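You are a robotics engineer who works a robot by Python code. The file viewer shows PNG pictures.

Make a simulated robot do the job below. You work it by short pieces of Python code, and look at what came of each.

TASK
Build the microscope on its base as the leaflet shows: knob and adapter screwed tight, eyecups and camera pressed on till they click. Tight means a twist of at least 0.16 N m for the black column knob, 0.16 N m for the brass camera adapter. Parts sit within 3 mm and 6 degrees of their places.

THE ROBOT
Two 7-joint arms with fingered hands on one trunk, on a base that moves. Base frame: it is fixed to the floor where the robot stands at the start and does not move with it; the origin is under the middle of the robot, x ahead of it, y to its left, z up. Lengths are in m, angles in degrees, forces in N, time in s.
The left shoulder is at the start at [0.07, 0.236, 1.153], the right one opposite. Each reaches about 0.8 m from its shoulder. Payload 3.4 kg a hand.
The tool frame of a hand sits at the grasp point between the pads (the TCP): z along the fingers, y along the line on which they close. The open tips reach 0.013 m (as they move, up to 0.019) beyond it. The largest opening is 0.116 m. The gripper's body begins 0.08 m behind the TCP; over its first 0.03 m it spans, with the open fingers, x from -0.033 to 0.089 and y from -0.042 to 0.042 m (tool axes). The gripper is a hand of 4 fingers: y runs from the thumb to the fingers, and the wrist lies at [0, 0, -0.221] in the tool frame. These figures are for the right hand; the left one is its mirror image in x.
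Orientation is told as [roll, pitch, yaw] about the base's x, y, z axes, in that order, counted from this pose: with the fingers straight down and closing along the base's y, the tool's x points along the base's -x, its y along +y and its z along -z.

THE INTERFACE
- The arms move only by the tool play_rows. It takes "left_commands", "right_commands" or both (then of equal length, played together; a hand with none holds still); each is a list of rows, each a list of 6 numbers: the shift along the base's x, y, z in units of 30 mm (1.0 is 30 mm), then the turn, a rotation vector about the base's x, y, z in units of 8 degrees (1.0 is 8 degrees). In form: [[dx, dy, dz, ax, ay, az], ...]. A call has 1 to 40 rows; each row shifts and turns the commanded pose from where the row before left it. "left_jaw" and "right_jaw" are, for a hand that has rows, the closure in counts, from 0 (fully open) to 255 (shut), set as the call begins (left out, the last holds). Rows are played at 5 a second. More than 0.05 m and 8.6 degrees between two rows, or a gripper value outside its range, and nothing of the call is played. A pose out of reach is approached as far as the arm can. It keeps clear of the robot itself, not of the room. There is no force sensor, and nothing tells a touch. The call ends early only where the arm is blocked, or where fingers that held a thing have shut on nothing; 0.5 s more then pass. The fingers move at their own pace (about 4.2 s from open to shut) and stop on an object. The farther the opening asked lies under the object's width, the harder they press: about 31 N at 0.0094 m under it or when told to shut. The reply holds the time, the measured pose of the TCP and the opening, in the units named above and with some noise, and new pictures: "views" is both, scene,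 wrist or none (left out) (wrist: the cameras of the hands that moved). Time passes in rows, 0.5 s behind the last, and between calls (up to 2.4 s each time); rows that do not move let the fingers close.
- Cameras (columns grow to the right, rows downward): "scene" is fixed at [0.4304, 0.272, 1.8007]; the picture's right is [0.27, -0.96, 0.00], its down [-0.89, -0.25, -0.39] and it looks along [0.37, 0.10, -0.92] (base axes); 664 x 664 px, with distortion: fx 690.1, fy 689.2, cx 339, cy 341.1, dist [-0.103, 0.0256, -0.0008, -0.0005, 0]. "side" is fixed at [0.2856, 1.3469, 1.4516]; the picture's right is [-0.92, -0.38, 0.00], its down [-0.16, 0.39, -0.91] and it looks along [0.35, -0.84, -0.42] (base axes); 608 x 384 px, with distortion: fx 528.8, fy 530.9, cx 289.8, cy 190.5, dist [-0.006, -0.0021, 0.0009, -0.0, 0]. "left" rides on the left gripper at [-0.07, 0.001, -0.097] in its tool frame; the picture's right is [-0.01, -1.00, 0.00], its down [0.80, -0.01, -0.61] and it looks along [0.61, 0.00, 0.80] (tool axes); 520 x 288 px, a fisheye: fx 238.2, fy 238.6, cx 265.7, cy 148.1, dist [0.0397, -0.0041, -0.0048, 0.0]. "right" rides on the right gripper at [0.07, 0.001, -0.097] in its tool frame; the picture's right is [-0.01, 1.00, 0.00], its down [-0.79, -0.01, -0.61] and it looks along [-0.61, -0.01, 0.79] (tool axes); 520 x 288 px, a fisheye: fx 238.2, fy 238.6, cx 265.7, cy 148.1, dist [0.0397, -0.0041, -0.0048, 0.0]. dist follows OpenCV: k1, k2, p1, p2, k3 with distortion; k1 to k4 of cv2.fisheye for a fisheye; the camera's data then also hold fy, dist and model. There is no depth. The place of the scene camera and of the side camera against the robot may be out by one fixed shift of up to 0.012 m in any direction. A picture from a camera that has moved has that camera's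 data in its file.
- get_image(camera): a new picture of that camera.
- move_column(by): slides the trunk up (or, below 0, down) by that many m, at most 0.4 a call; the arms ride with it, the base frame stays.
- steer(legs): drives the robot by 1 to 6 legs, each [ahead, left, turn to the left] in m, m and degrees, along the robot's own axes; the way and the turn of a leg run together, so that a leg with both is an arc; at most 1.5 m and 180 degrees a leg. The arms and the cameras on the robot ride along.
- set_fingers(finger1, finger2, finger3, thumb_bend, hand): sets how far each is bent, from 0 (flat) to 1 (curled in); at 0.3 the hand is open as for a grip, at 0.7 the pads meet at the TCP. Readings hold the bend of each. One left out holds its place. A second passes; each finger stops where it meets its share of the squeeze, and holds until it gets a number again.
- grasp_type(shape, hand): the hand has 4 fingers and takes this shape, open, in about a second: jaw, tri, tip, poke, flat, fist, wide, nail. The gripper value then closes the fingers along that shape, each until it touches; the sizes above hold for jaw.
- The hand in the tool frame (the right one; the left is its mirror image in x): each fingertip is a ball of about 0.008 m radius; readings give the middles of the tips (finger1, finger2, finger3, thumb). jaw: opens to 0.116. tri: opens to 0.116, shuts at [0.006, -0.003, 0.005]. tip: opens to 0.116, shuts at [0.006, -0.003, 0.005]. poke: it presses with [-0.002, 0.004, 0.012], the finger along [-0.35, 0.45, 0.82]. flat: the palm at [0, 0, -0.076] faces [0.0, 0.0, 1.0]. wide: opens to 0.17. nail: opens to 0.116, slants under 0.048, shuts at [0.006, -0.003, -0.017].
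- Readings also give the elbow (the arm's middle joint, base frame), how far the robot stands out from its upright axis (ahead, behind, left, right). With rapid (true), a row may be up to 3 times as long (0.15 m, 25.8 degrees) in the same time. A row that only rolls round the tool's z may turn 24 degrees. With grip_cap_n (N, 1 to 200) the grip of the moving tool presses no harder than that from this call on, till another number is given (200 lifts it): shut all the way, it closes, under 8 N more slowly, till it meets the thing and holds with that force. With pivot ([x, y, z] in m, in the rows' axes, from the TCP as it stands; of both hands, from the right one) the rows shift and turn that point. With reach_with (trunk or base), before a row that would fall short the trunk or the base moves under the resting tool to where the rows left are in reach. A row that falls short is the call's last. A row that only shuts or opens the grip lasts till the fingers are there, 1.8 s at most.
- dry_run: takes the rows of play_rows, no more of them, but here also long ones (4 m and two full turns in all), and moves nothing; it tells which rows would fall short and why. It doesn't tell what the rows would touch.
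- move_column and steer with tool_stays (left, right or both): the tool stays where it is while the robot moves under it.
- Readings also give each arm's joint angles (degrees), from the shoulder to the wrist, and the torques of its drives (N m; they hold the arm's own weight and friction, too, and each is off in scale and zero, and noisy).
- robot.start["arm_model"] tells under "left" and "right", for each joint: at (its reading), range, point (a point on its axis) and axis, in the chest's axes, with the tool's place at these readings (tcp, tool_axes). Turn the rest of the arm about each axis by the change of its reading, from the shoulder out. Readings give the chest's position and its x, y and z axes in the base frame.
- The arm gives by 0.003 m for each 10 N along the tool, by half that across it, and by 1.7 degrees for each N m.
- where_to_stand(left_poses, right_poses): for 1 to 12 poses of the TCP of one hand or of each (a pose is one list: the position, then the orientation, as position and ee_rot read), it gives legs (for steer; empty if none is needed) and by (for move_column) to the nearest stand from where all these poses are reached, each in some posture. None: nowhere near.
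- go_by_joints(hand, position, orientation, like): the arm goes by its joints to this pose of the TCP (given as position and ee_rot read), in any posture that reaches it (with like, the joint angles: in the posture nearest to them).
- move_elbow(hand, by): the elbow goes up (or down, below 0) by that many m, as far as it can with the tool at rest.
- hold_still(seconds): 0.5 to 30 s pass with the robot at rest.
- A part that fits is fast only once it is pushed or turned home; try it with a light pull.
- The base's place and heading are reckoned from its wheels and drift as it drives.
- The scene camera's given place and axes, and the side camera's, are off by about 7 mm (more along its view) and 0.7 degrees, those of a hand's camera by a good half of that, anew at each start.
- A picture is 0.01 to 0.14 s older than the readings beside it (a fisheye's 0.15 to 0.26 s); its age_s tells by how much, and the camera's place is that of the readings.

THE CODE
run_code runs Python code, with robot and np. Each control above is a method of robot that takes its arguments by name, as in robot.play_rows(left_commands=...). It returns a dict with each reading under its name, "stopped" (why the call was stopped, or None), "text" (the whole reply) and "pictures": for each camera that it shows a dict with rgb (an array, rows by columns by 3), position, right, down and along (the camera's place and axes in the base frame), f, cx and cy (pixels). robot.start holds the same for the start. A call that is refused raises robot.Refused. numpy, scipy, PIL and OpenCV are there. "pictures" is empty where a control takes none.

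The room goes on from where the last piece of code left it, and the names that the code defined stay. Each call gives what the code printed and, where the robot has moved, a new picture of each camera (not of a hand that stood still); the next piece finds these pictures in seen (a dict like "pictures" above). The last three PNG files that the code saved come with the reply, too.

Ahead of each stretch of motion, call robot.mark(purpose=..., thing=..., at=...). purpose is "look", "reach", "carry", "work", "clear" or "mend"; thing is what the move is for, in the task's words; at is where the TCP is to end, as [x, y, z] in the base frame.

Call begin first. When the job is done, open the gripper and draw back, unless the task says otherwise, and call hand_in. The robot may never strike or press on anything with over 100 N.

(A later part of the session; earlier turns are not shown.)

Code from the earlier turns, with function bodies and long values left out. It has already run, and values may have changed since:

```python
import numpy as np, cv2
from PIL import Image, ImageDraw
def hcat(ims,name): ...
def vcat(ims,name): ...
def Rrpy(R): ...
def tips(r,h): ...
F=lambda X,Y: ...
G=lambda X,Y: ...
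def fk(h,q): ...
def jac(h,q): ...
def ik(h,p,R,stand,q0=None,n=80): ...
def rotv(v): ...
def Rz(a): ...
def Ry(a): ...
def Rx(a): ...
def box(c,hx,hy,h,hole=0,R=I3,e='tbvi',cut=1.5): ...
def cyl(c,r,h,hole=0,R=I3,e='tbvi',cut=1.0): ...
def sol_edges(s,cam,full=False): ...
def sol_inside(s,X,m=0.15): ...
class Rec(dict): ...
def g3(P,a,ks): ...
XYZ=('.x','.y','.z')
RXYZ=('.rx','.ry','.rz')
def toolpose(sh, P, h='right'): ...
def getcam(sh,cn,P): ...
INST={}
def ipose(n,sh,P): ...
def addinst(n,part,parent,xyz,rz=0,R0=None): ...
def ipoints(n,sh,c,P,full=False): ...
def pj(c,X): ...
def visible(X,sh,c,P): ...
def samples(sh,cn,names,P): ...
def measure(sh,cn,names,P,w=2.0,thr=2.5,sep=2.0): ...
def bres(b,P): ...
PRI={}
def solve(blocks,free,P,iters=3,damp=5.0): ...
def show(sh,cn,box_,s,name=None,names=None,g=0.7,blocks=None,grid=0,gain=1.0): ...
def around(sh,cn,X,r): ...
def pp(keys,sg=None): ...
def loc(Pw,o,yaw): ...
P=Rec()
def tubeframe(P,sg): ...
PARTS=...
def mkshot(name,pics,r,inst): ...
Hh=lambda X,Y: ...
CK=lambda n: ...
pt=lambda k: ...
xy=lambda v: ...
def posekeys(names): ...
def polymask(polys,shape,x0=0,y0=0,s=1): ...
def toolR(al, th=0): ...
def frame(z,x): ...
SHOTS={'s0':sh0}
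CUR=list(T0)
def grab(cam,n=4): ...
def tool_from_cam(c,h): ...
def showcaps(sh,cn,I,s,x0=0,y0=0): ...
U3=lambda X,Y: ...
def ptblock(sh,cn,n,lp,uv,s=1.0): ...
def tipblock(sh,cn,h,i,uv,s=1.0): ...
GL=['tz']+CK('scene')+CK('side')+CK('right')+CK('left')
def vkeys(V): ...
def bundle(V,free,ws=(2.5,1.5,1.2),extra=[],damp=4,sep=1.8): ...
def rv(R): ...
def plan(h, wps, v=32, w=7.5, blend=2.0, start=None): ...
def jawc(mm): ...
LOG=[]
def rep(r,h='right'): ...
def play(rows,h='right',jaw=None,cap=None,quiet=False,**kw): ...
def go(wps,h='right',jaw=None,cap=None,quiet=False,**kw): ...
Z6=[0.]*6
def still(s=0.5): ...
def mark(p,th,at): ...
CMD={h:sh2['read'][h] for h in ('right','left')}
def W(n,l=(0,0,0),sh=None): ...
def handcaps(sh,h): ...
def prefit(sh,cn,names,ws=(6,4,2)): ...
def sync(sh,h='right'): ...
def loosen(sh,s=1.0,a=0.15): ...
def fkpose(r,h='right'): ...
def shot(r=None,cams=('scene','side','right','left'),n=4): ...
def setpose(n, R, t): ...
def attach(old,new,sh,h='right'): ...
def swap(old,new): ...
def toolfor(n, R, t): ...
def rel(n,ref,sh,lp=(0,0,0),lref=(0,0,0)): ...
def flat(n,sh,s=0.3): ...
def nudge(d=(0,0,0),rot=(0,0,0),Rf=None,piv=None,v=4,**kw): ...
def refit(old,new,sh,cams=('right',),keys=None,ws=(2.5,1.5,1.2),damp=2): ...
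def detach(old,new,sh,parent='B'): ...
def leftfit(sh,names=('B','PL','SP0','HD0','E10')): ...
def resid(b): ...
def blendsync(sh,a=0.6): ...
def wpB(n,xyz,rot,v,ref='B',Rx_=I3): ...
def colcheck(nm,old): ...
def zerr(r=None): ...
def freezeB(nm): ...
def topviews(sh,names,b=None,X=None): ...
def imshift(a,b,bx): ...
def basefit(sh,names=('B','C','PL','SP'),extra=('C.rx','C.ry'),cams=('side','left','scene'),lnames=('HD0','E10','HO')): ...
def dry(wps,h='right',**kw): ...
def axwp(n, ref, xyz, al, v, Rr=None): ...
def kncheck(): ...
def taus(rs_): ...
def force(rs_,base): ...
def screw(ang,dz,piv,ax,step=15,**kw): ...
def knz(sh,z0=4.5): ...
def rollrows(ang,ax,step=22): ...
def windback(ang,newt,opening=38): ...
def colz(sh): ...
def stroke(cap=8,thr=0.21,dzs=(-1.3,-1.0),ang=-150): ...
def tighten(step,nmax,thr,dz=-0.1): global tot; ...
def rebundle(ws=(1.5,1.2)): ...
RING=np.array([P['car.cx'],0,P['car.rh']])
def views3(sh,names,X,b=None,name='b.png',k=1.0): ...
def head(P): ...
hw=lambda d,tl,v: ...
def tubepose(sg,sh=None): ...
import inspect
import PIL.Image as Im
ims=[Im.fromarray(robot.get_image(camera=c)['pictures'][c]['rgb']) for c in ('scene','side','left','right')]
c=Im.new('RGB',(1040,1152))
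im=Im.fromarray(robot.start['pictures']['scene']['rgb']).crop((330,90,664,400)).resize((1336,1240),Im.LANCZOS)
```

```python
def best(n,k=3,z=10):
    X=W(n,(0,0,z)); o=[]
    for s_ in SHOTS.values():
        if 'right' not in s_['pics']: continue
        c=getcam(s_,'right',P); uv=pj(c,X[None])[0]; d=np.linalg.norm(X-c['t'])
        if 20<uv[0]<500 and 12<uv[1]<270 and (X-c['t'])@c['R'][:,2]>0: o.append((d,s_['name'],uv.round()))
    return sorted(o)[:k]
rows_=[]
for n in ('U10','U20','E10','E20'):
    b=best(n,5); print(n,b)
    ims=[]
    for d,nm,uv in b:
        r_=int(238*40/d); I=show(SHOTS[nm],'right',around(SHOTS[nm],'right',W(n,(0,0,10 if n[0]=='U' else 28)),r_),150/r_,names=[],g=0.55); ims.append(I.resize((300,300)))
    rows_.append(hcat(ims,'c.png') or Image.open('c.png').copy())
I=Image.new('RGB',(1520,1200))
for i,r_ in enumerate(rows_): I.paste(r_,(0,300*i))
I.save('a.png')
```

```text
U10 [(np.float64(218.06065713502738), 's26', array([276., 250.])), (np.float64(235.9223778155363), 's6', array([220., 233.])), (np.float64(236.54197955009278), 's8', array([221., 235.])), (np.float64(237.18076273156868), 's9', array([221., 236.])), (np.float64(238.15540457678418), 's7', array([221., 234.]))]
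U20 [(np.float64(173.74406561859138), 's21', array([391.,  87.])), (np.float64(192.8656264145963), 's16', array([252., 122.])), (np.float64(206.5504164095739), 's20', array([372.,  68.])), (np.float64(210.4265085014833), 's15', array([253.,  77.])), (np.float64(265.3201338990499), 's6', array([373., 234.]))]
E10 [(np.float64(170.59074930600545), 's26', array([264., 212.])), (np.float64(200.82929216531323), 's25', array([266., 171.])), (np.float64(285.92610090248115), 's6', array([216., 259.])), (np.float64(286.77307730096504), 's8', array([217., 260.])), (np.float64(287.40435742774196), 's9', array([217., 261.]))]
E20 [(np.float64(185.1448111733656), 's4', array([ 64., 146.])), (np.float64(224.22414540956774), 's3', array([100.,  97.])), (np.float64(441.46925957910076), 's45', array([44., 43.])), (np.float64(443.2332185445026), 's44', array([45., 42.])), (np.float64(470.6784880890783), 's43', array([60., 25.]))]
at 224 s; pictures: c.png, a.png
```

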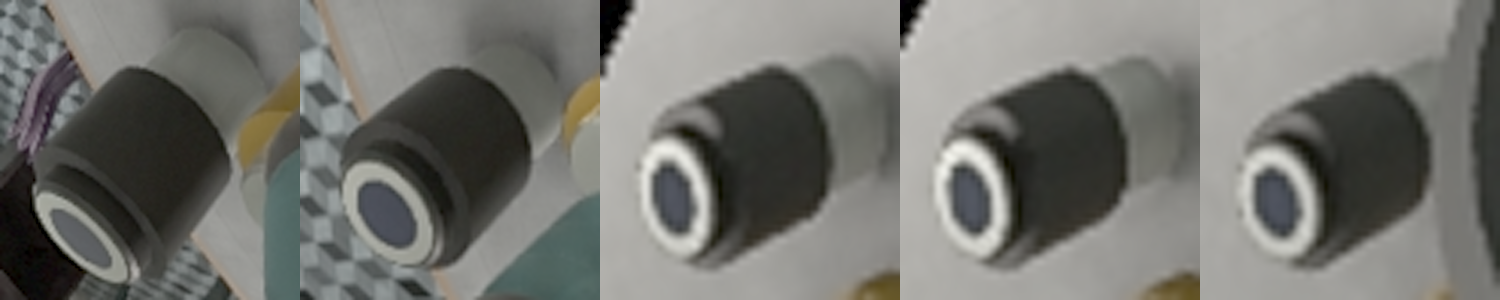

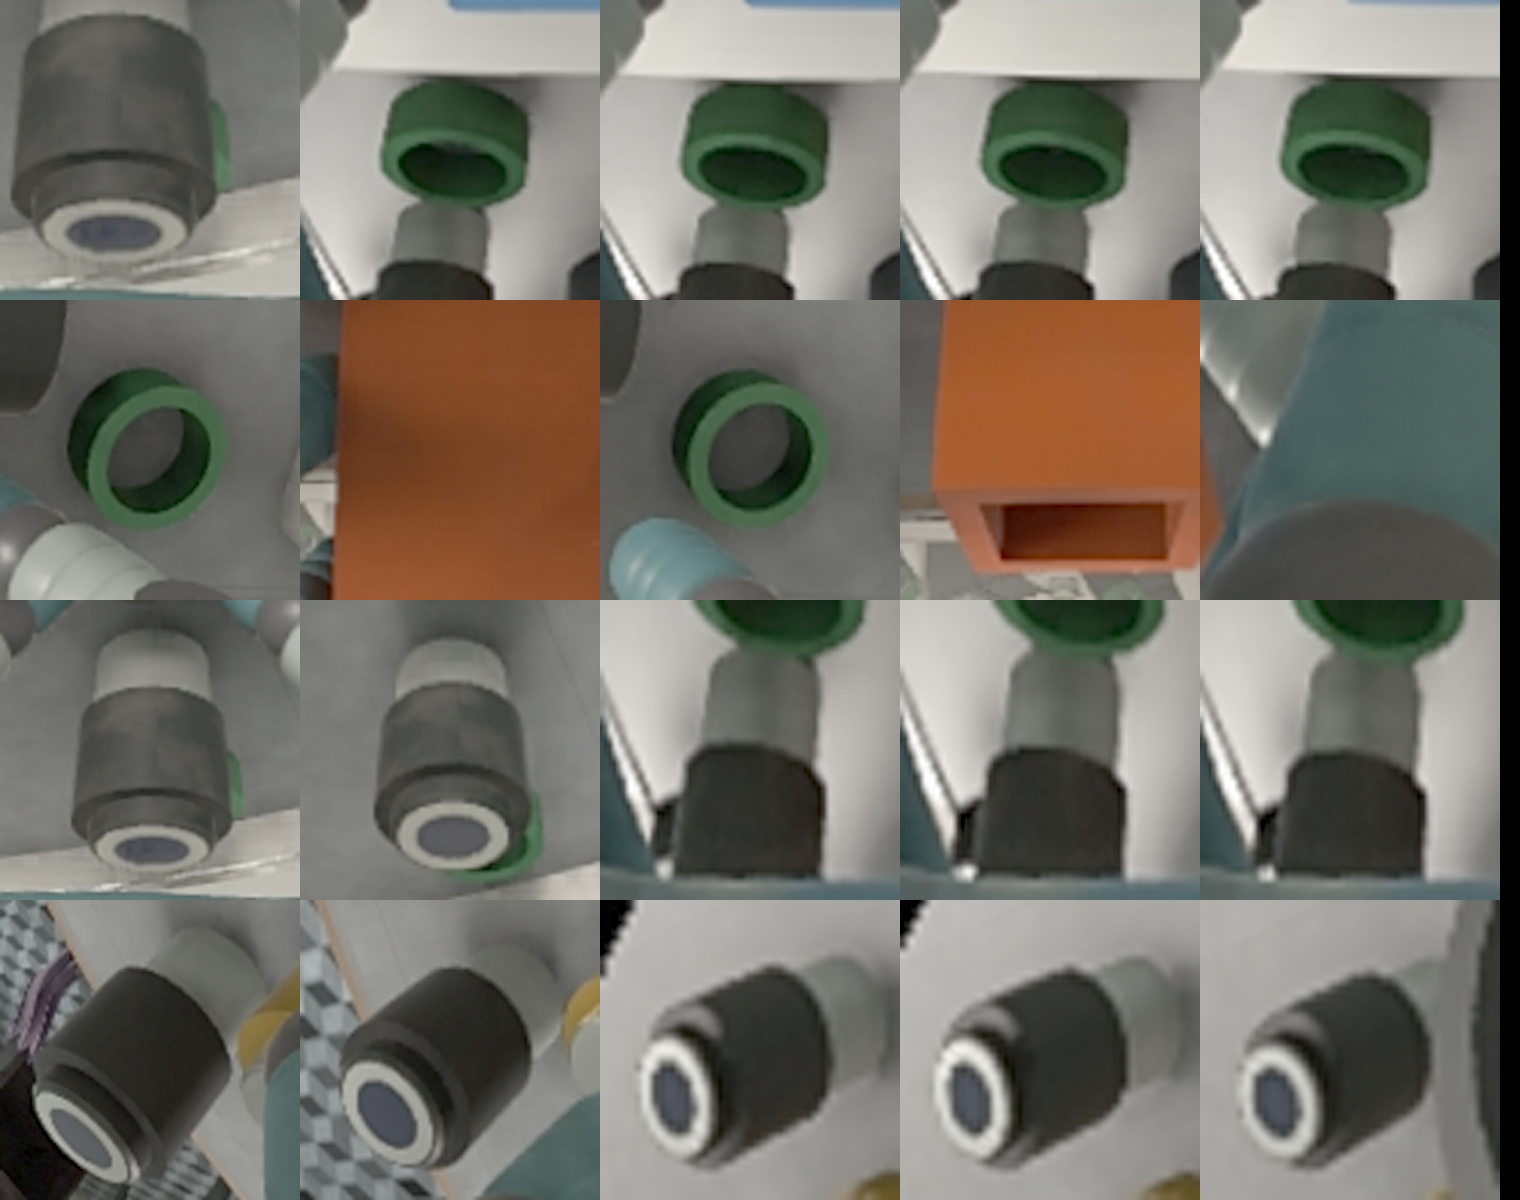

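```python
P['HD.z']=RING[2]-39.3
swap('HDh3','HD')
R,t=CMD['right']
e=W('E10',(0,0,42))
wps=[(t+[0,0,12],R,8),(t+[0,0,62],R,18),(np.array([785,450,1058]),R,30),(np.array([e[0]+55,e[1],905]),toolR(175,0),30)]
dry(wps)
mark('clear','microscope head',t+[0,0,62])
play([Z6],jaw=jawc(72))
print(last['right_width'],last['right_fingertips'])
I=Image.fromarray(grab('left',2)['rgb']).resize((1040,576)); I.save('a.png')
```

```text
16 rows ok
t 224.7 stop None pos [804.6 539.4 998.3] err [-0.4 -0.2  0. ] [-0.    0.35  0.06] w 0.0721 q [88.2, 17.7, -101.3, 104.7, 85.5, -79.0, 10.2] tau [11.58, -0.83, 6.89, -0.42, 0.11, -0.14, 0.07]
0.0721 [[0.0188, 0.0454, 0.0045], [-0.019, 0.0456, 0.0052], [-0.0195, -0.0439, 0.0059], [0.0185, -0.0441, 0.0041]]
at 225 s; pictures: scene, right, side, a.png
```

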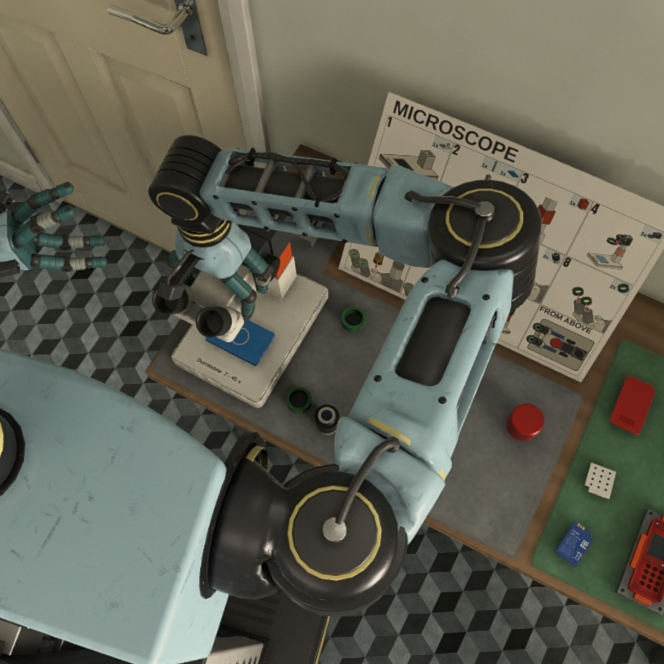

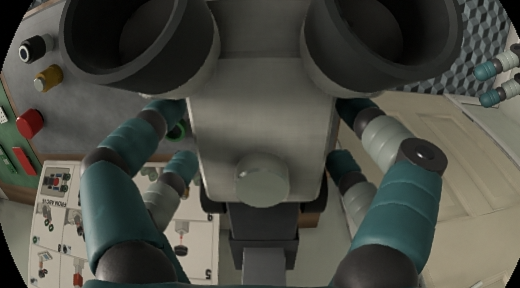

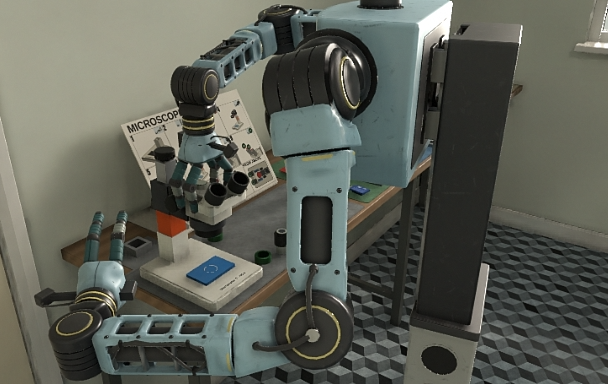

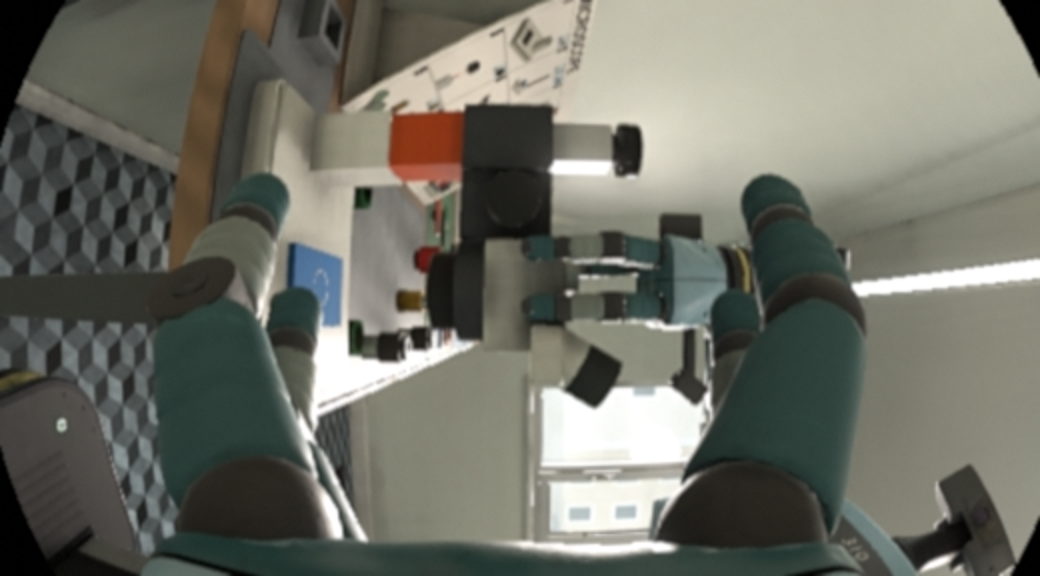

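```python
def tubeR(sg,da=0,lean=(0,0,0)):
    Rt,tt=tubepose(sg)
    return Rt@rotv(lean)@toolR(180+da,0)
R,t=CMD['right']
pre=[(t+[0,0,62],R),(np.array([785,450,1075]),R)]
def tryw(wps):
    rows=plan('right',wps,v=30,w=8,blend=0.3)
    if len(rows)>40: rows=plan('right',wps,v=70,w=20,blend=0.3)
    return len(rows),robot.dry_run(right_commands=rows)['text'][:420]
for sg in (-1,1):
    Rt,tt=tubepose(sg); print(sg,tt.round(1),Rt[:,2].round(3))
    for da in (0,90,-90):
        for d in (60,70,80,100):
            n,tx=tryw(pre+[(tt+Rt[:,2]*d,tubeR(sg,da))])
            print(sg,da,d,n,'ok' if 'every row is in reach' in tx else tx)
            if 'every row is in reach' not in tx: break
```

```text
-1 [ 728.   525.2 1043.4] [-0.501  0.115  0.858]
-1 0 60 10 right hand would fall short: row 10 (row 10: the arm would meet the robot's body; short by 0.004 m and 1.0 degrees; the last pose is in reach with the trunk moved by -0.1 m; with reach_with the robot looks for a place from which the rows are in reach)
right fingertips at the last pose, as now bent (base frame): [[0.694, 0.579, 1.081], [0.726, 0.572, 1.1], [0.706, 0.485, 1.1], [0.674, 0.492, 1.082]]
-1 90 60 18 right hand would fall short: row 18 (row 18: the arm would meet the robot's body; short by 0.004 m and 3.0 degrees; the last pose is in reach with the trunk moved by -0.1 m; with reach_with the robot looks for a place from which the rows are in reach)
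right fingertips at the last pose, as now bent (base frame): [[0.657, 0.522, 1.067], [0.666, 0.559, 1.067], [0.74, 0.542, 1.113], [0.732, 0.506, 1.114]]
-1 -90 60 18 right hand would fall short: row 18 (row 18: the arm would meet the robot's body; short by 0.005 m and 4.0 degrees; the last pose is in reach with the trunk moved by -0.15 m; with reach_with the robot looks for a place from which the rows are in reach)
right fingertips at the last pose, as now bent (base frame): [[0.741, 0.542, 1.113], [0.733, 0.504, 1.113], [0.658, 0.522, 1.068], [0.666, 0.558, 1.068]]
1 [ 742.4  587.7 1043.5] [-0.501  0.115  0.858]
1 0 60 11 ok
1 0 70 12 ok
1 0 80 12 ok
1 0 100 12 right hand would fall short: row 12 (row 12: the arm would meet the robot's body; short by 0.011 m and 2.0 degrees; the last pose is in reach with the trunk moved by -0.2 m; with reach_with the robot looks for a place from which the rows are in reach)
right fingertips at the last pose, as now bent (base frame): [[0.688, 0.646, 1.115], [0.72, 0.639, 1.134], [0.7, 0.552, 1.134], [0.669, 0.559, 1.116]]
1 90 60 18 ok
1 90 70 18 ok
1 90 80 18 ok
1 90 100 18 right hand would fall short: row 18 (row 18: the arm would meet the robot's body; short by 0.01 m and 6.0 degrees; the last pose is in reach with the trunk moved by -0.1 m; with reach_with the robot looks for a place from which the rows are in reach)
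right fingertips at the last pose, as now bent (base frame): [[0.652, 0.588, 1.101], [0.661, 0.625, 1.101], [0.735, 0.608, 1.147], [0.727, 0.572, 1.148]]
1 -90 60 18 ok
1 -90 70 18 ok
1 -90 80 18 ok
1 -90 100 18 right hand would fall short: row 18 (row 18: the arm would meet the robot's body; short by 0.012 m and 6.0 degrees; the last pose is in reach with the trunk moved by -0.1 m; with reach_with the robot looks for a place from which the rows are in reach)
right fingertips at the last pose, as now bent (base frame): [[0.736, 0.608, 1.148], [0.728, 0.571, 1.148], [0.653, 0.588, 1.102], [0.661, 0.624, 1.103]]
at 225 s; pictures: scene, side
```

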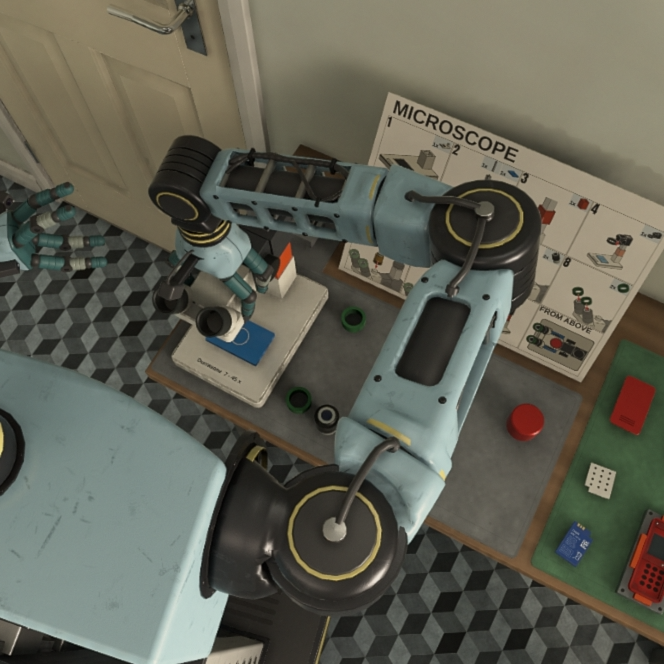

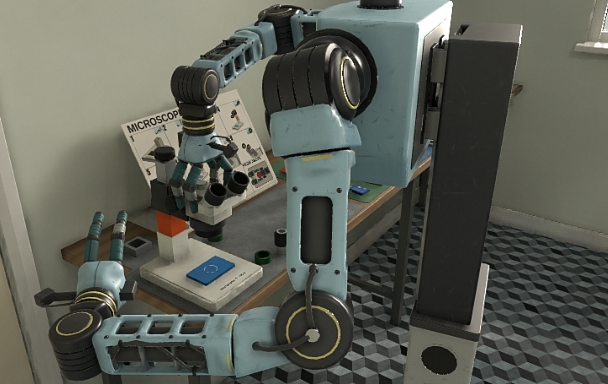

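```python
R,t=CMD['right']
e=W('E10',(0,0,42))
wps=[(t+[0,0,12],R,10),(t+[0,0,60],R,20),(np.array([785,440,1050]),R,30),(np.array([e[0]+60,e[1],900]),toolR(165,0),30)]
dry(wps)
go(wps[:2],quiet=True)
mark('reach','first eyepiece',e)
go(wps[2:],jaw=jawc(38))
shA=shot(still())
leftfit(shA,('B','PL','HO','SP','U20','CM0'))
b,s=bundle([(shA,c,['HD','CAR']) for c in ('left','side','scene')],['HD'+k for k in XYZ+RXYZ]+['CAR.ry'],ws=(2.5,1.5,1.2),damp=1.0); pp(CK('HD')+['CAR.ry'],s)
views3(shA,['HD','CAR','C','KN'],W('HD',(0,0,70)),k=1.6)
print([k for k in P if k.startswith('sc') or k.startswith('si')]); print(GL)
```

```text
15 rows ok
t 229.8 stop None pos [765.5 377.3 899. ] err [-1.2 -0.3 -1. ] [-0.07  0.12 -0.1 ] w 0.0388 q [79.3, 49.0, -113.1, 122.2, 66.1, -68.3, 4.2] tau [8.69, -0.92, 5.68, 0.58, 0.12, -0.13, 0.05]
s46 tool [765.3 377.2 899.8] [ -0.13   0.1  -15.13] read [ 0.2  0.1 -0.8] fk [-2.1 -0.5  0.6] [ 0.15 -0.11  0.05] cmd [1.3 0.4 0.2] [ 0.1  -0.13  0.13]
median 0.263 n 258
s46l.x -0.53, s46l.y -0.41, s46l.z 0.63, s46l.rx -0.04, s46l.ry 0.02, s46l.rz -0.03
median 0.561 n 1104
HD.x -110.36(0.22), HD.y -0.81(0.29), HD.z -19.49(0.19), HD.rx -0.43(0.14), HD.ry -0.04(0.14), HD.rz 0.14(0.10), CAR.ry -0.77(0.08)
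['scene.rx', 'scene.z', 'scene.ry', 'scene.rz', 'scene.x', 'scene.y', 'side.rx', 'side.z', 'side.rz', 'side.y', 'side.ry', 'side.x']
['tz', 'scene.x', 'scene.y', 'scene.z', 'scene.rx', 'scene.ry', 'scene.rz', 'side.x', 'side.y', 'side.z', 'side.rx', 'side.ry', 'side.rz', 'right.x', 'right.y', 'right.z', 'right.rx', 'right.ry', 'right.rz', 'left.x', 'left.y', 'left.z', 'left.rx', 'left.ry', 'left.rz']
at 230 s; pictures: scene, right, side, b.png
```

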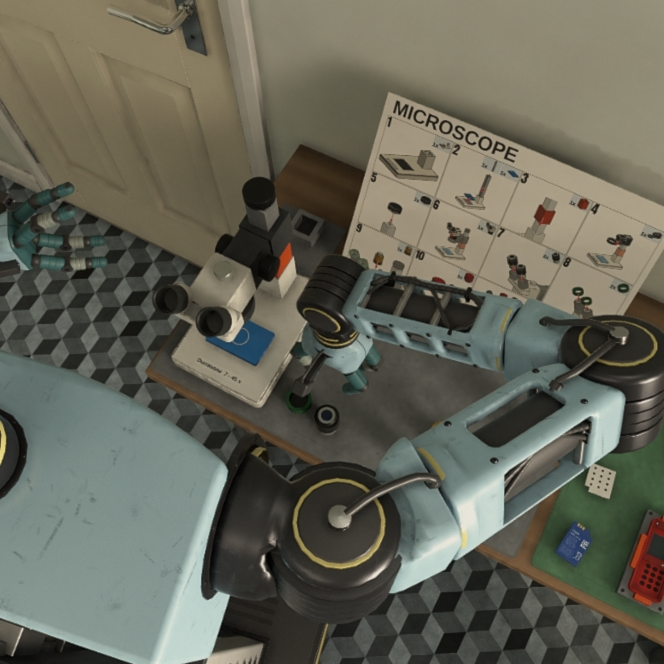

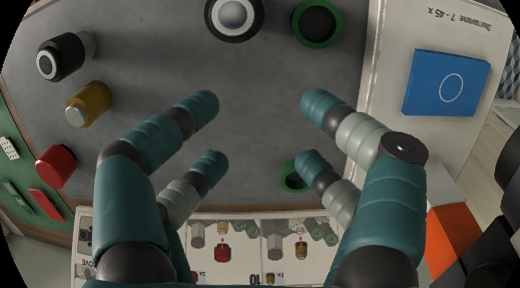

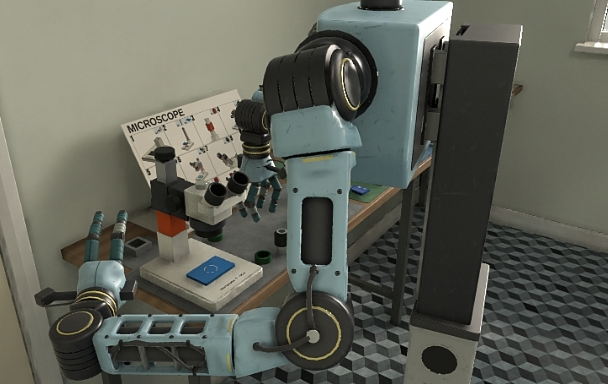

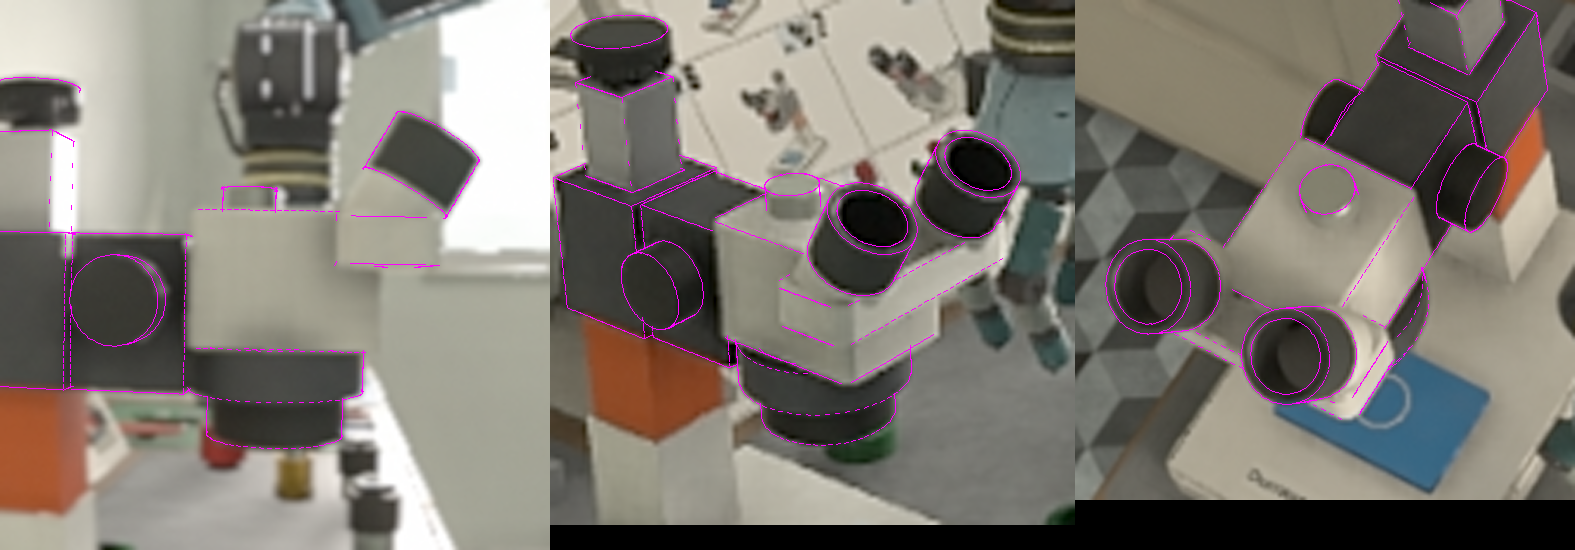

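```python
prefit(shA,'right',['B','PL','E10','E20','U10','U20','AD0','CM0','SP'],ws=(4,2,1.5))
mark('reach','first eyepiece',e)
r=robot.steer(legs=[[-0.06,0,0]]); last=r; LOG.append(r) if isinstance(LOG,list) and LOG and isinstance(LOG[-1],dict) else None
print(r['stopped'],r['robot x, y, heading'],r['right_position'],r['right_ee_rot'],r['left_position'],r['left_ee_rot'],r['chest position'])
shB=shot(still())
for h in ('right','left'):
    print(h,(shB['tool'][h][1]-shA['read'][h][1]).round(2),rv(shB['tool'][h][0]@shA['read'][h][0].T).round(2))
prefit(shB,'right',['B','PL','E10','E20','U10','U20','AD0','CM0','SP'],ws=(6,4,2,1.5))
prefit(shB,'left',['B','PL','HD','CAR','C','SP','HO','CM0'],ws=(4,2,1.5))
vcat([show(shB,'right',(0,0,520,288),2.5),show(shB,'left',(0,0,520,288),2.5)],'a.png')
```

```text
median 0.446 n 819
s46r.x -0.31, s46r.y 0.40, s46r.z -0.18, s46r.rx -0.06, s46r.ry -0.07, s46r.rz 0.02
None [0.3643, 0.5372, -0.6] [0.7076, 0.3773, 0.8981] [-0.1, 0.2, -15.1] [0.7816, 0.7645, 0.9846] [-89.9, 0.1, 28.2] [0.3675, 0.5368, 1.292]
s47 tool [706.3 377.5 899.6] [ -0.13   0.11 -15.08] read [0.1 1.1 0.1] fk [-0.8 -0.9  0.1] [ 0.12 -0.14  0.01] cmd [60.3  0.1  0.4] [ 0.09 -0.14  0.08]
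right [-59.17   0.23   0.58] [-0.02  0.02  0.02]
left [-58.06   1.83   0.77] [ 0.01  0.06 -0.06]
median 0.414 n 666
s47r.x -0.82, s47r.y -0.11, s47r.z 0.38, s47r.rx -0.08, s47r.ry -0.13, s47r.rz -0.06
median 0.441 n 509
s47l.x -1.35, s47l.y -0.31, s47l.z 0.73, s47l.rx 0.03, s47l.ry 0.12, s47l.rz -0.06
at 233 s; pictures: scene, right, left, side, a.png
```

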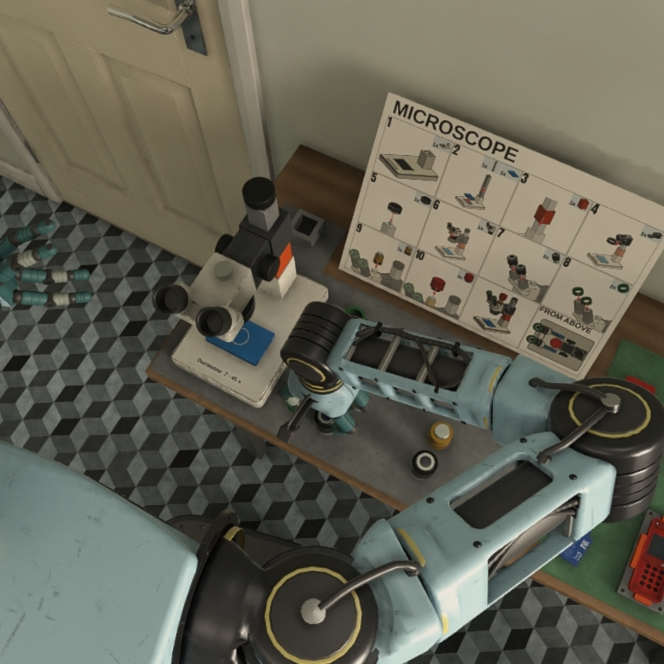

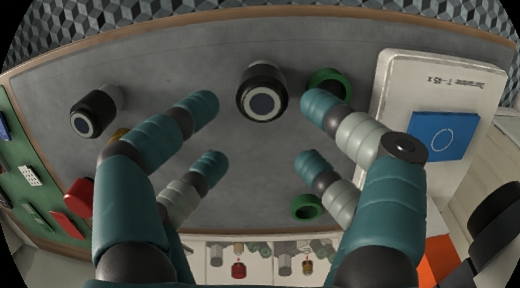

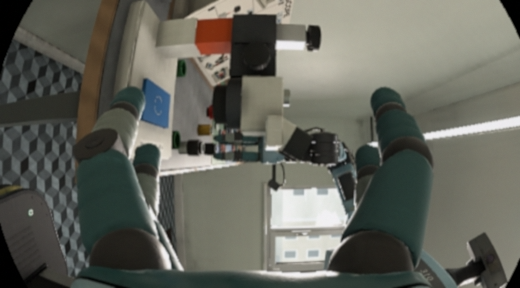

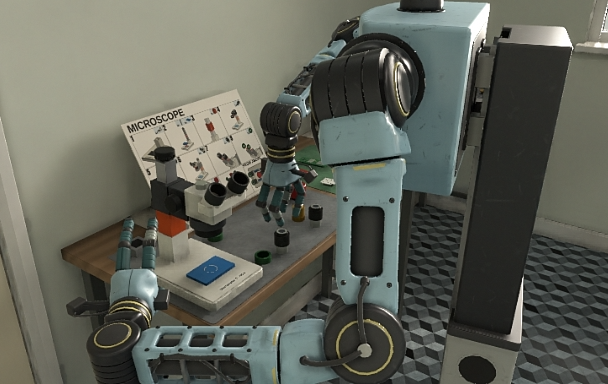

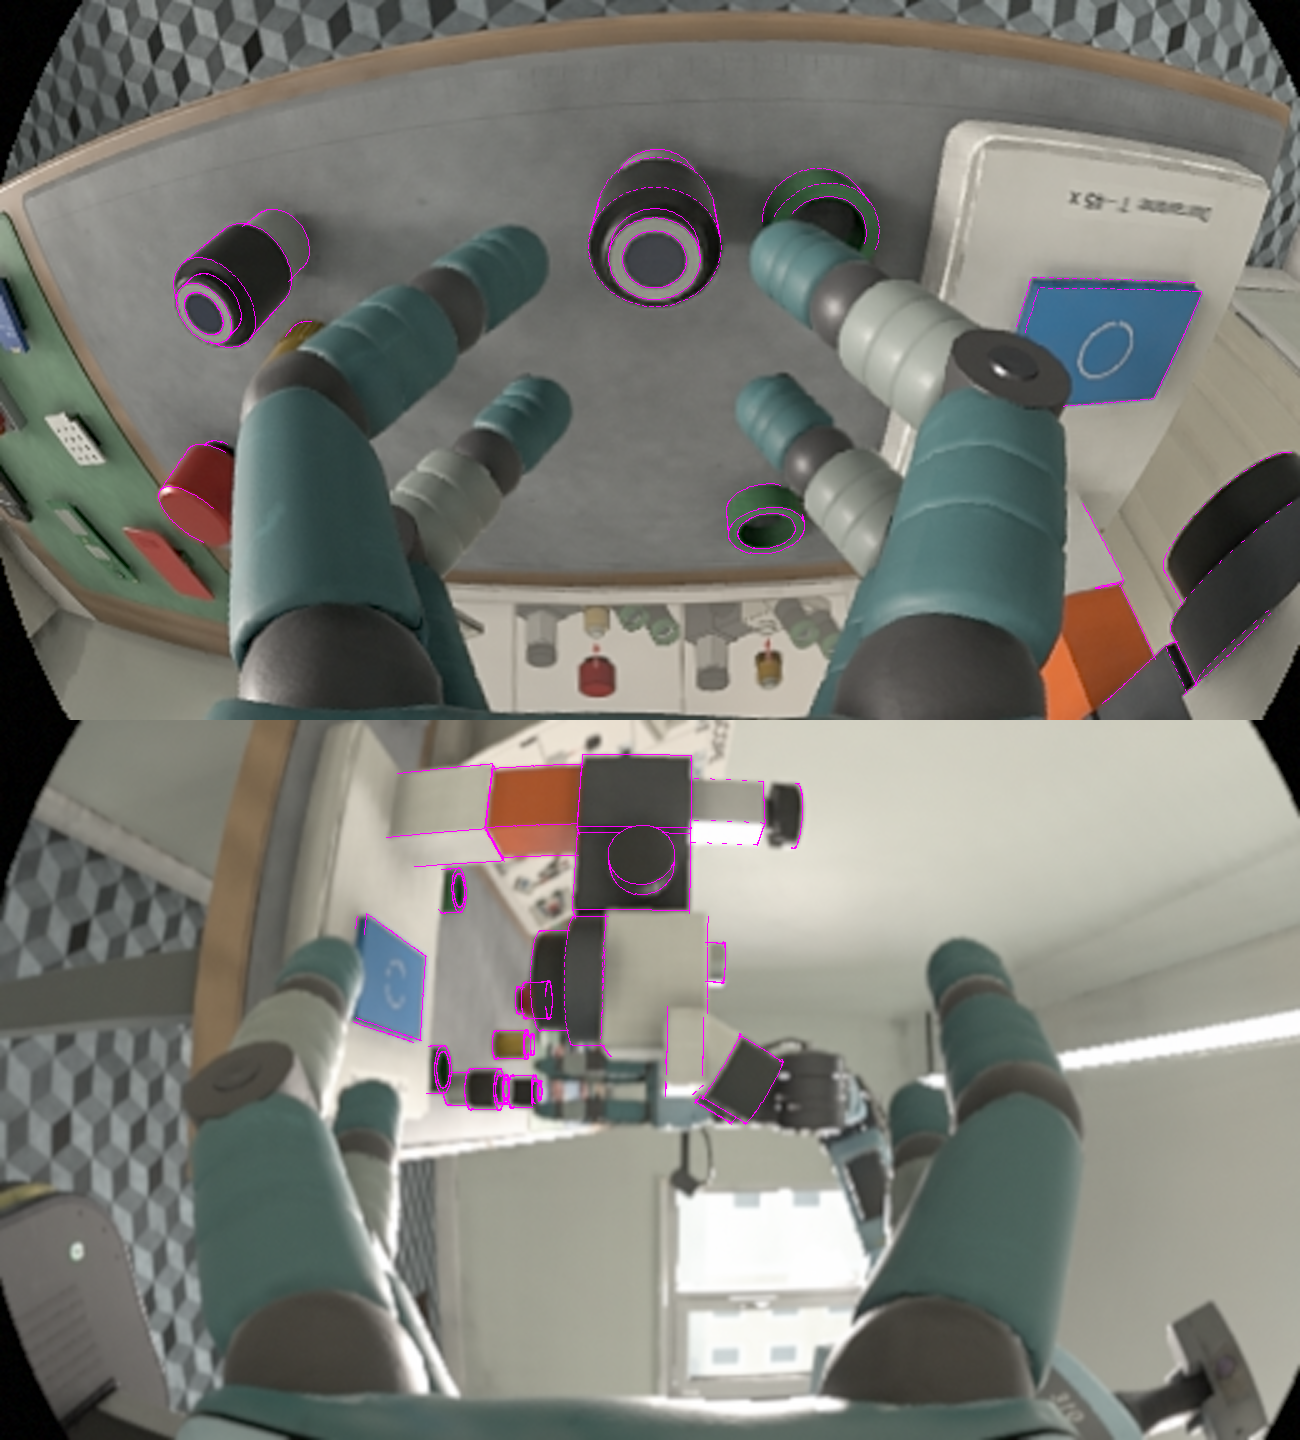

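```python
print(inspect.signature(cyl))
P['ep.rn']=14.1; P['ep.hn']=53.4; P['ep.h2']=53.8
def epm(P):
    def c_(z0,z1,r,hole,e): return dict(k='c',c=np.array([0,0,z0],float),r=r,h=z1-z0,hole=hole,R=np.eye(3),e=e,cut=1.0)
    return [c_(0,P['ep.h0'],P['ep.r0'],0,'bv'),c_(P['ep.h0'],P['ep.h1'],P['ep.r1'],0,'tbv'),c_(P['ep.h1'],P['ep.hn'],P['ep.rn'],0,'tbv'),c_(P['ep.h2']-0.3,P['ep.h2'],P['ep.r2'],P['ep.r3'],'ti')]
PARTS['ep']=epm
LREF=toolpose(shB,P,'left')
def leftfit(sh,names=('B','PL','SP','CAR','C')):
    names=[n for n in names if n in sh['inst']]
    sh['tool']['left']=LREF
    for k in XYZ: PRI[sh['name']+'l'+k]=(0,0.6)
    for k in RXYZ: PRI[sh['name']+'l'+k]=(0,0.08)
    bundle([(sh,'left',names)],CK(sh['name']+'l'),ws=(2,1.5)); pp(CK(sh['name']+'l'))
V=[(shA,'right',['B','PL','E10','E20','U10','U20','AD0','CM0','SP']),(shB,'right',['B','PL','E10','E20','U10','U20','AD0','CM0','SP']),(SHOTS['s25'],'right',['E10']),(SHOTS['s26'],'right',['E10']),(SHOTS['s3'],'right',['E20']),(SHOTS['s4'],'right',['E20']),(shB,'side',['E10','E20','U10']),(shA,'scene',['E10']),(shB,'scene',['E20','AD0'])]
ks=['ep.r0','ep.h0','ep.r1','ep.h1','ep.rn','ep.hn','ep.r2','ep.h2','ep.r3','cup.r','cup.i','cup.h']+posekeys(['E10','E20','U10','U20','AD0','CM0'])
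b,s=bundle(V,ks+CK('s46r')+CK('s47r')+CK('s25r')+CK('s26r')+CK('s3r')+CK('s4r'),ws=(1.5,1.2,1.0),damp=1.0); pp(ks,s); pp(CK('s47r'))
hcat([show(s_,'right',around(s_,'right',W('E10',(0,0,32)),36),7,names=['E10'],g=0.5) for s_ in (shB,SHOTS['s25'],SHOTS['s26'])],'a.png')
sync(shB); print(CMD['right'][1],W('E10',(0,0,42)))
```

```text
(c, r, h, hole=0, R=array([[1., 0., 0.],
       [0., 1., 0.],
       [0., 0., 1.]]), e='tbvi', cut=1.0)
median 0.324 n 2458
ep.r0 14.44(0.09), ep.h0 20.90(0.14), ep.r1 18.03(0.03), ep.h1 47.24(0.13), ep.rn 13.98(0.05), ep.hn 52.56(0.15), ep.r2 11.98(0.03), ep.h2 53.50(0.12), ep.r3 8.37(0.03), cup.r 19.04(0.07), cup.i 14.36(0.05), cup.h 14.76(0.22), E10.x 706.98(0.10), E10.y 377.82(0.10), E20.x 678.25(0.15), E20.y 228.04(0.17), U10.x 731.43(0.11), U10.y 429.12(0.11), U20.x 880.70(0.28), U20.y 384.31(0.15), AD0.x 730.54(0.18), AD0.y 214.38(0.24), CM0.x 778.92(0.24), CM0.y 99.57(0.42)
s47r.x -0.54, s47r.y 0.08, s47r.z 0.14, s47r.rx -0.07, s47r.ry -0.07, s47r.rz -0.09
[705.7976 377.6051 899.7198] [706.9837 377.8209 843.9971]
at 233 s; pictures: a.png
```

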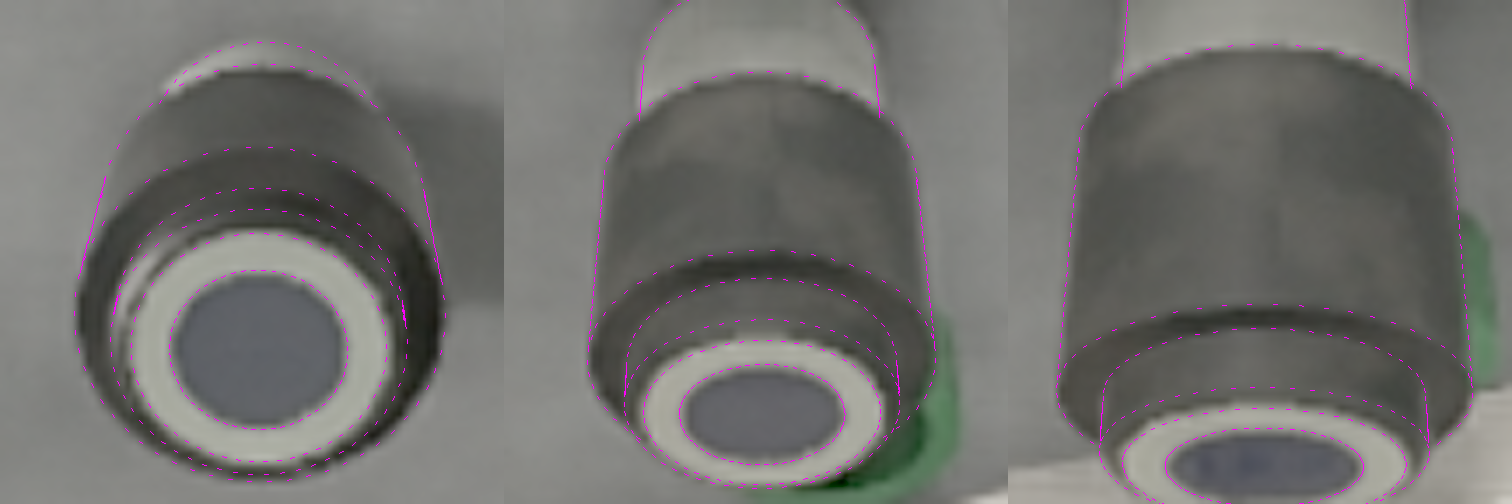

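```python
P['ep.r0']=14.3
e=W('E10',(0,0,41))
mark('reach','first eyepiece',e)
go([(e+[0,0,22],toolR(165,0),16),(e,toolR(165,0),10)])
play([Z6],jaw=255,cap=12)
sh=shot(still()); print(last['right_fingertips'],last['right_width'])
prefit(sh,'right',['B','PL','E20','U10','U20','AD0','CM0','SP'],ws=(3,2,1.5))
attach('E10','E1h',sh); swap('E10','E1h'); sh['inst']=list(CUR); pp(CK('E1h'))
b,s=bundle([(sh,c,['E1h']) for c in ('right','side','left')],['E1h'+k for k in XYZ+RXYZ[:2]],ws=(3,1.5,1.2),damp=2); pp(CK('E1h'),s)
show(sh,'right',(130,40,400,230),4,'a.png',g=0.6)
```

```text
t 234.3 stop None pos [707.  379.3 843.2] err [0.  1.5 0.2] [-0.04  0.22 -0.1 ] w 0.0388 q [72.4, 44.8, -115.1, 113.9, 60.6, -62.7, 4.2] tau [8.98, -0.73, 5.32, 0.82, 0.0, -0.03, 0.04]
t 236.0 stop None pos [707.  379.3 842.8] err [ 0.   1.5 -0.2] [-0.07  0.12 -0.1 ] w 0.0145 q [72.4, 44.8, -115.1, 113.9, 60.5, -62.7, 4.2] tau [9.37, -0.2, 5.72, 1.6, 0.07, -0.11, 0.06]
s48 tool [707.1 378.7 842.9] [ -0.16   0.07 -15.11] read [-0.2  0.6 -0. ] fk [-1.3 -0.9  0. ] [ 0.19 -0.09  0.04] cmd [-0.1 -0.9  0.1] [ 0.13 -0.11  0.11]
[[0.0197, 0.0132, 0.0043], [-0.0188, 0.015, 0.0037], [-0.0191, -0.015, 0.004], [0.0187, -0.0109, 0.0022]] 0.0145
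median 0.388 n 659
s48r.x 0.12, s48r.y -0.08, s48r.z -0.51, s48r.rx -0.02, s48r.ry -0.08, s48r.rz -0.05
E1h.x -0.21, E1h.y -0.82, E1h.z -40.42, E1h.rx -0.00, E1h.ry 0.00, E1h.rz -0.00
median 0.998 n 123
E1h.x 0.22(0.19), E1h.y -0.37(0.42), E1h.z -39.66(0.34), E1h.rx 0.30(0.46), E1h.ry -1.19(0.21), E1h.rz -0.00
at 237 s; pictures: scene, right, side, a.png
```

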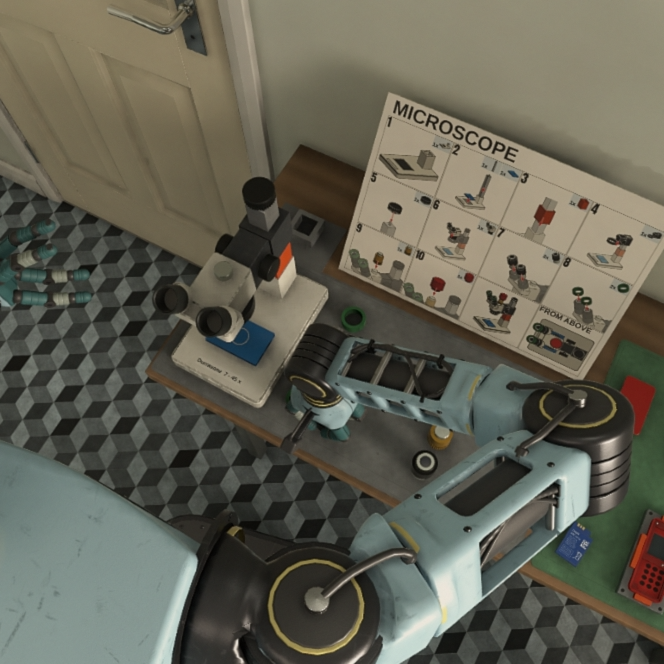

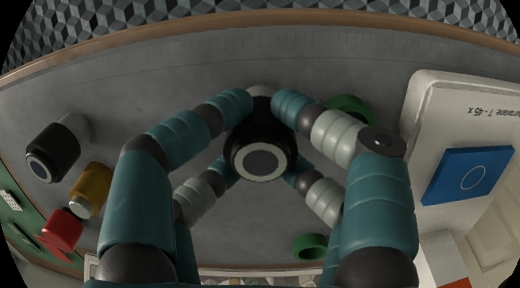

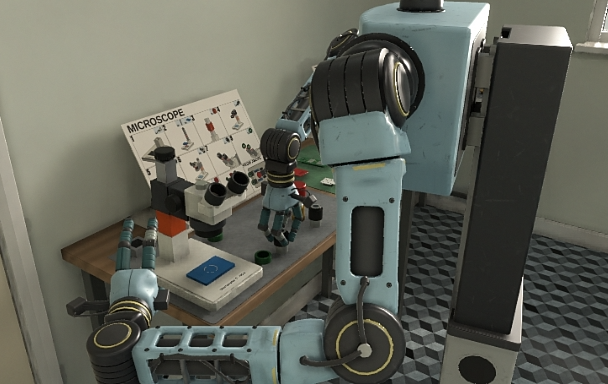

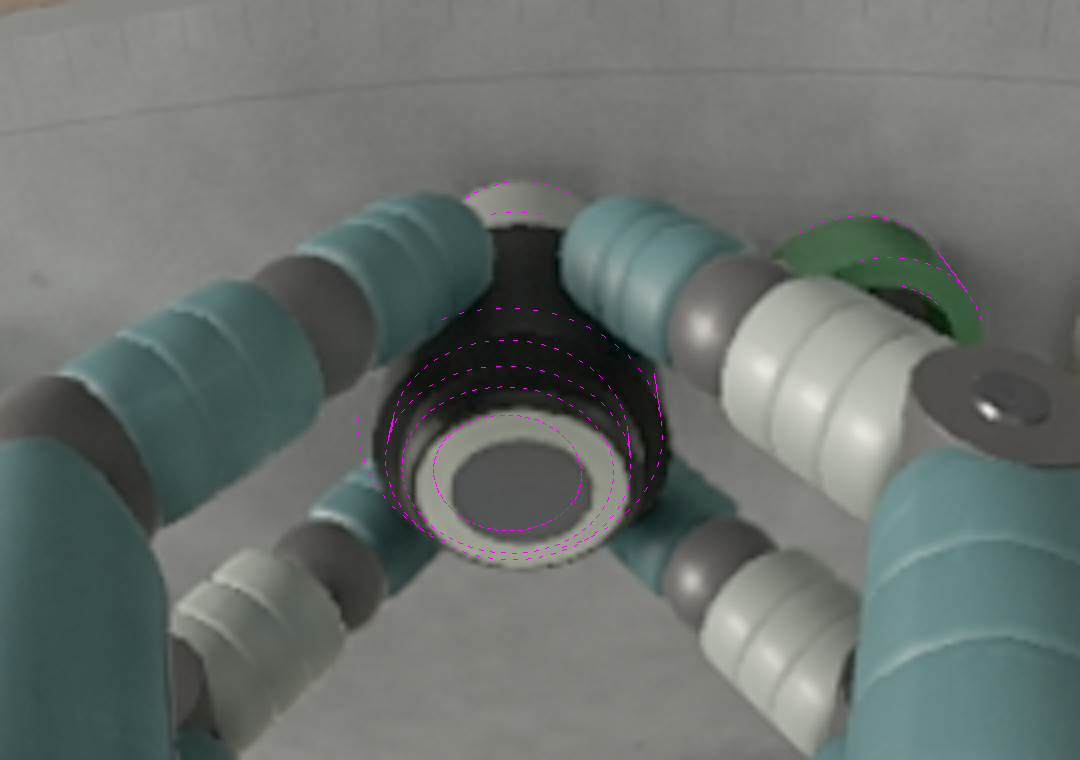

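```python
def ringcentre(sh,cn,uv0,r=9):
    # dark lens inside the white ring, by flood region
    g=sh['pics'][cn]['rgbf'].mean(2); u,v=int(uv0[0]),int(uv0[1]); s=6
    sub=cv2.resize(g[v-32:v+33,u-32:u+33],None,fx=s,fy=s,interpolation=cv2.INTER_CUBIC); c=sub[32*s,32*s]; th=(c+np.percentile(sub[10*s:55*s,10*s:55*s],85))/2
    n,lab=cv2.connectedComponents((sub<th).astype(np.uint8)); m=lab==lab[32*s,32*s]; ys,xs=np.nonzero(m)
    return np.array([(xs.mean()+.5)/s-.5+u-32,(ys.mean()+.5)/s-.5+v-32]),m.sum()/s/s
uv,a=ringcentre(sh,'right',(260,162)); print(uv,a)
K5=lambda n:[n+k for k in XYZ+RXYZ[:2]]
P['E1h.z']=-40
solve([ptblock(sh,'right','E1h',(0,0,53.5),uv,0.3),ptblock(sh,'right','E1h',(-14.3*np.cos(np.radians(15)),14.3*np.sin(np.radians(15)),0),np.array([260,84.7]),0.5)],['E1h.x','E1h.y','E1h.rx','E1h.ry'],P); pp(CK('E1h'))
b,s=bundle([(sh,c,['E1h']) for c in ('right','side','left')],K5('E1h'),ws=(2,1.5,1.2),damp=2); pp(CK('E1h'),s)
hcat([show(sh,'right',(200,70,320,200),6,g=0.5),show(sh,'left',around(sh,'left',W('E1h',(0,0,30),sh),22),16,g=0.6).rotate(90)],'a.png')
```

```text
[260.0466 162.3194] 752.5277777777778
E1h.x -0.04, E1h.y -0.03, E1h.z -40.00, E1h.rx -0.21, E1h.ry 2.15, E1h.rz -0.00
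median 0.356 n 176
E1h.x -0.24(0.16), E1h.y -0.30(0.27), E1h.z -39.31(0.18), E1h.rx -0.53(0.30), E1h.ry 2.31(0.16), E1h.rz -0.00
at 237 s; pictures: a.png
```

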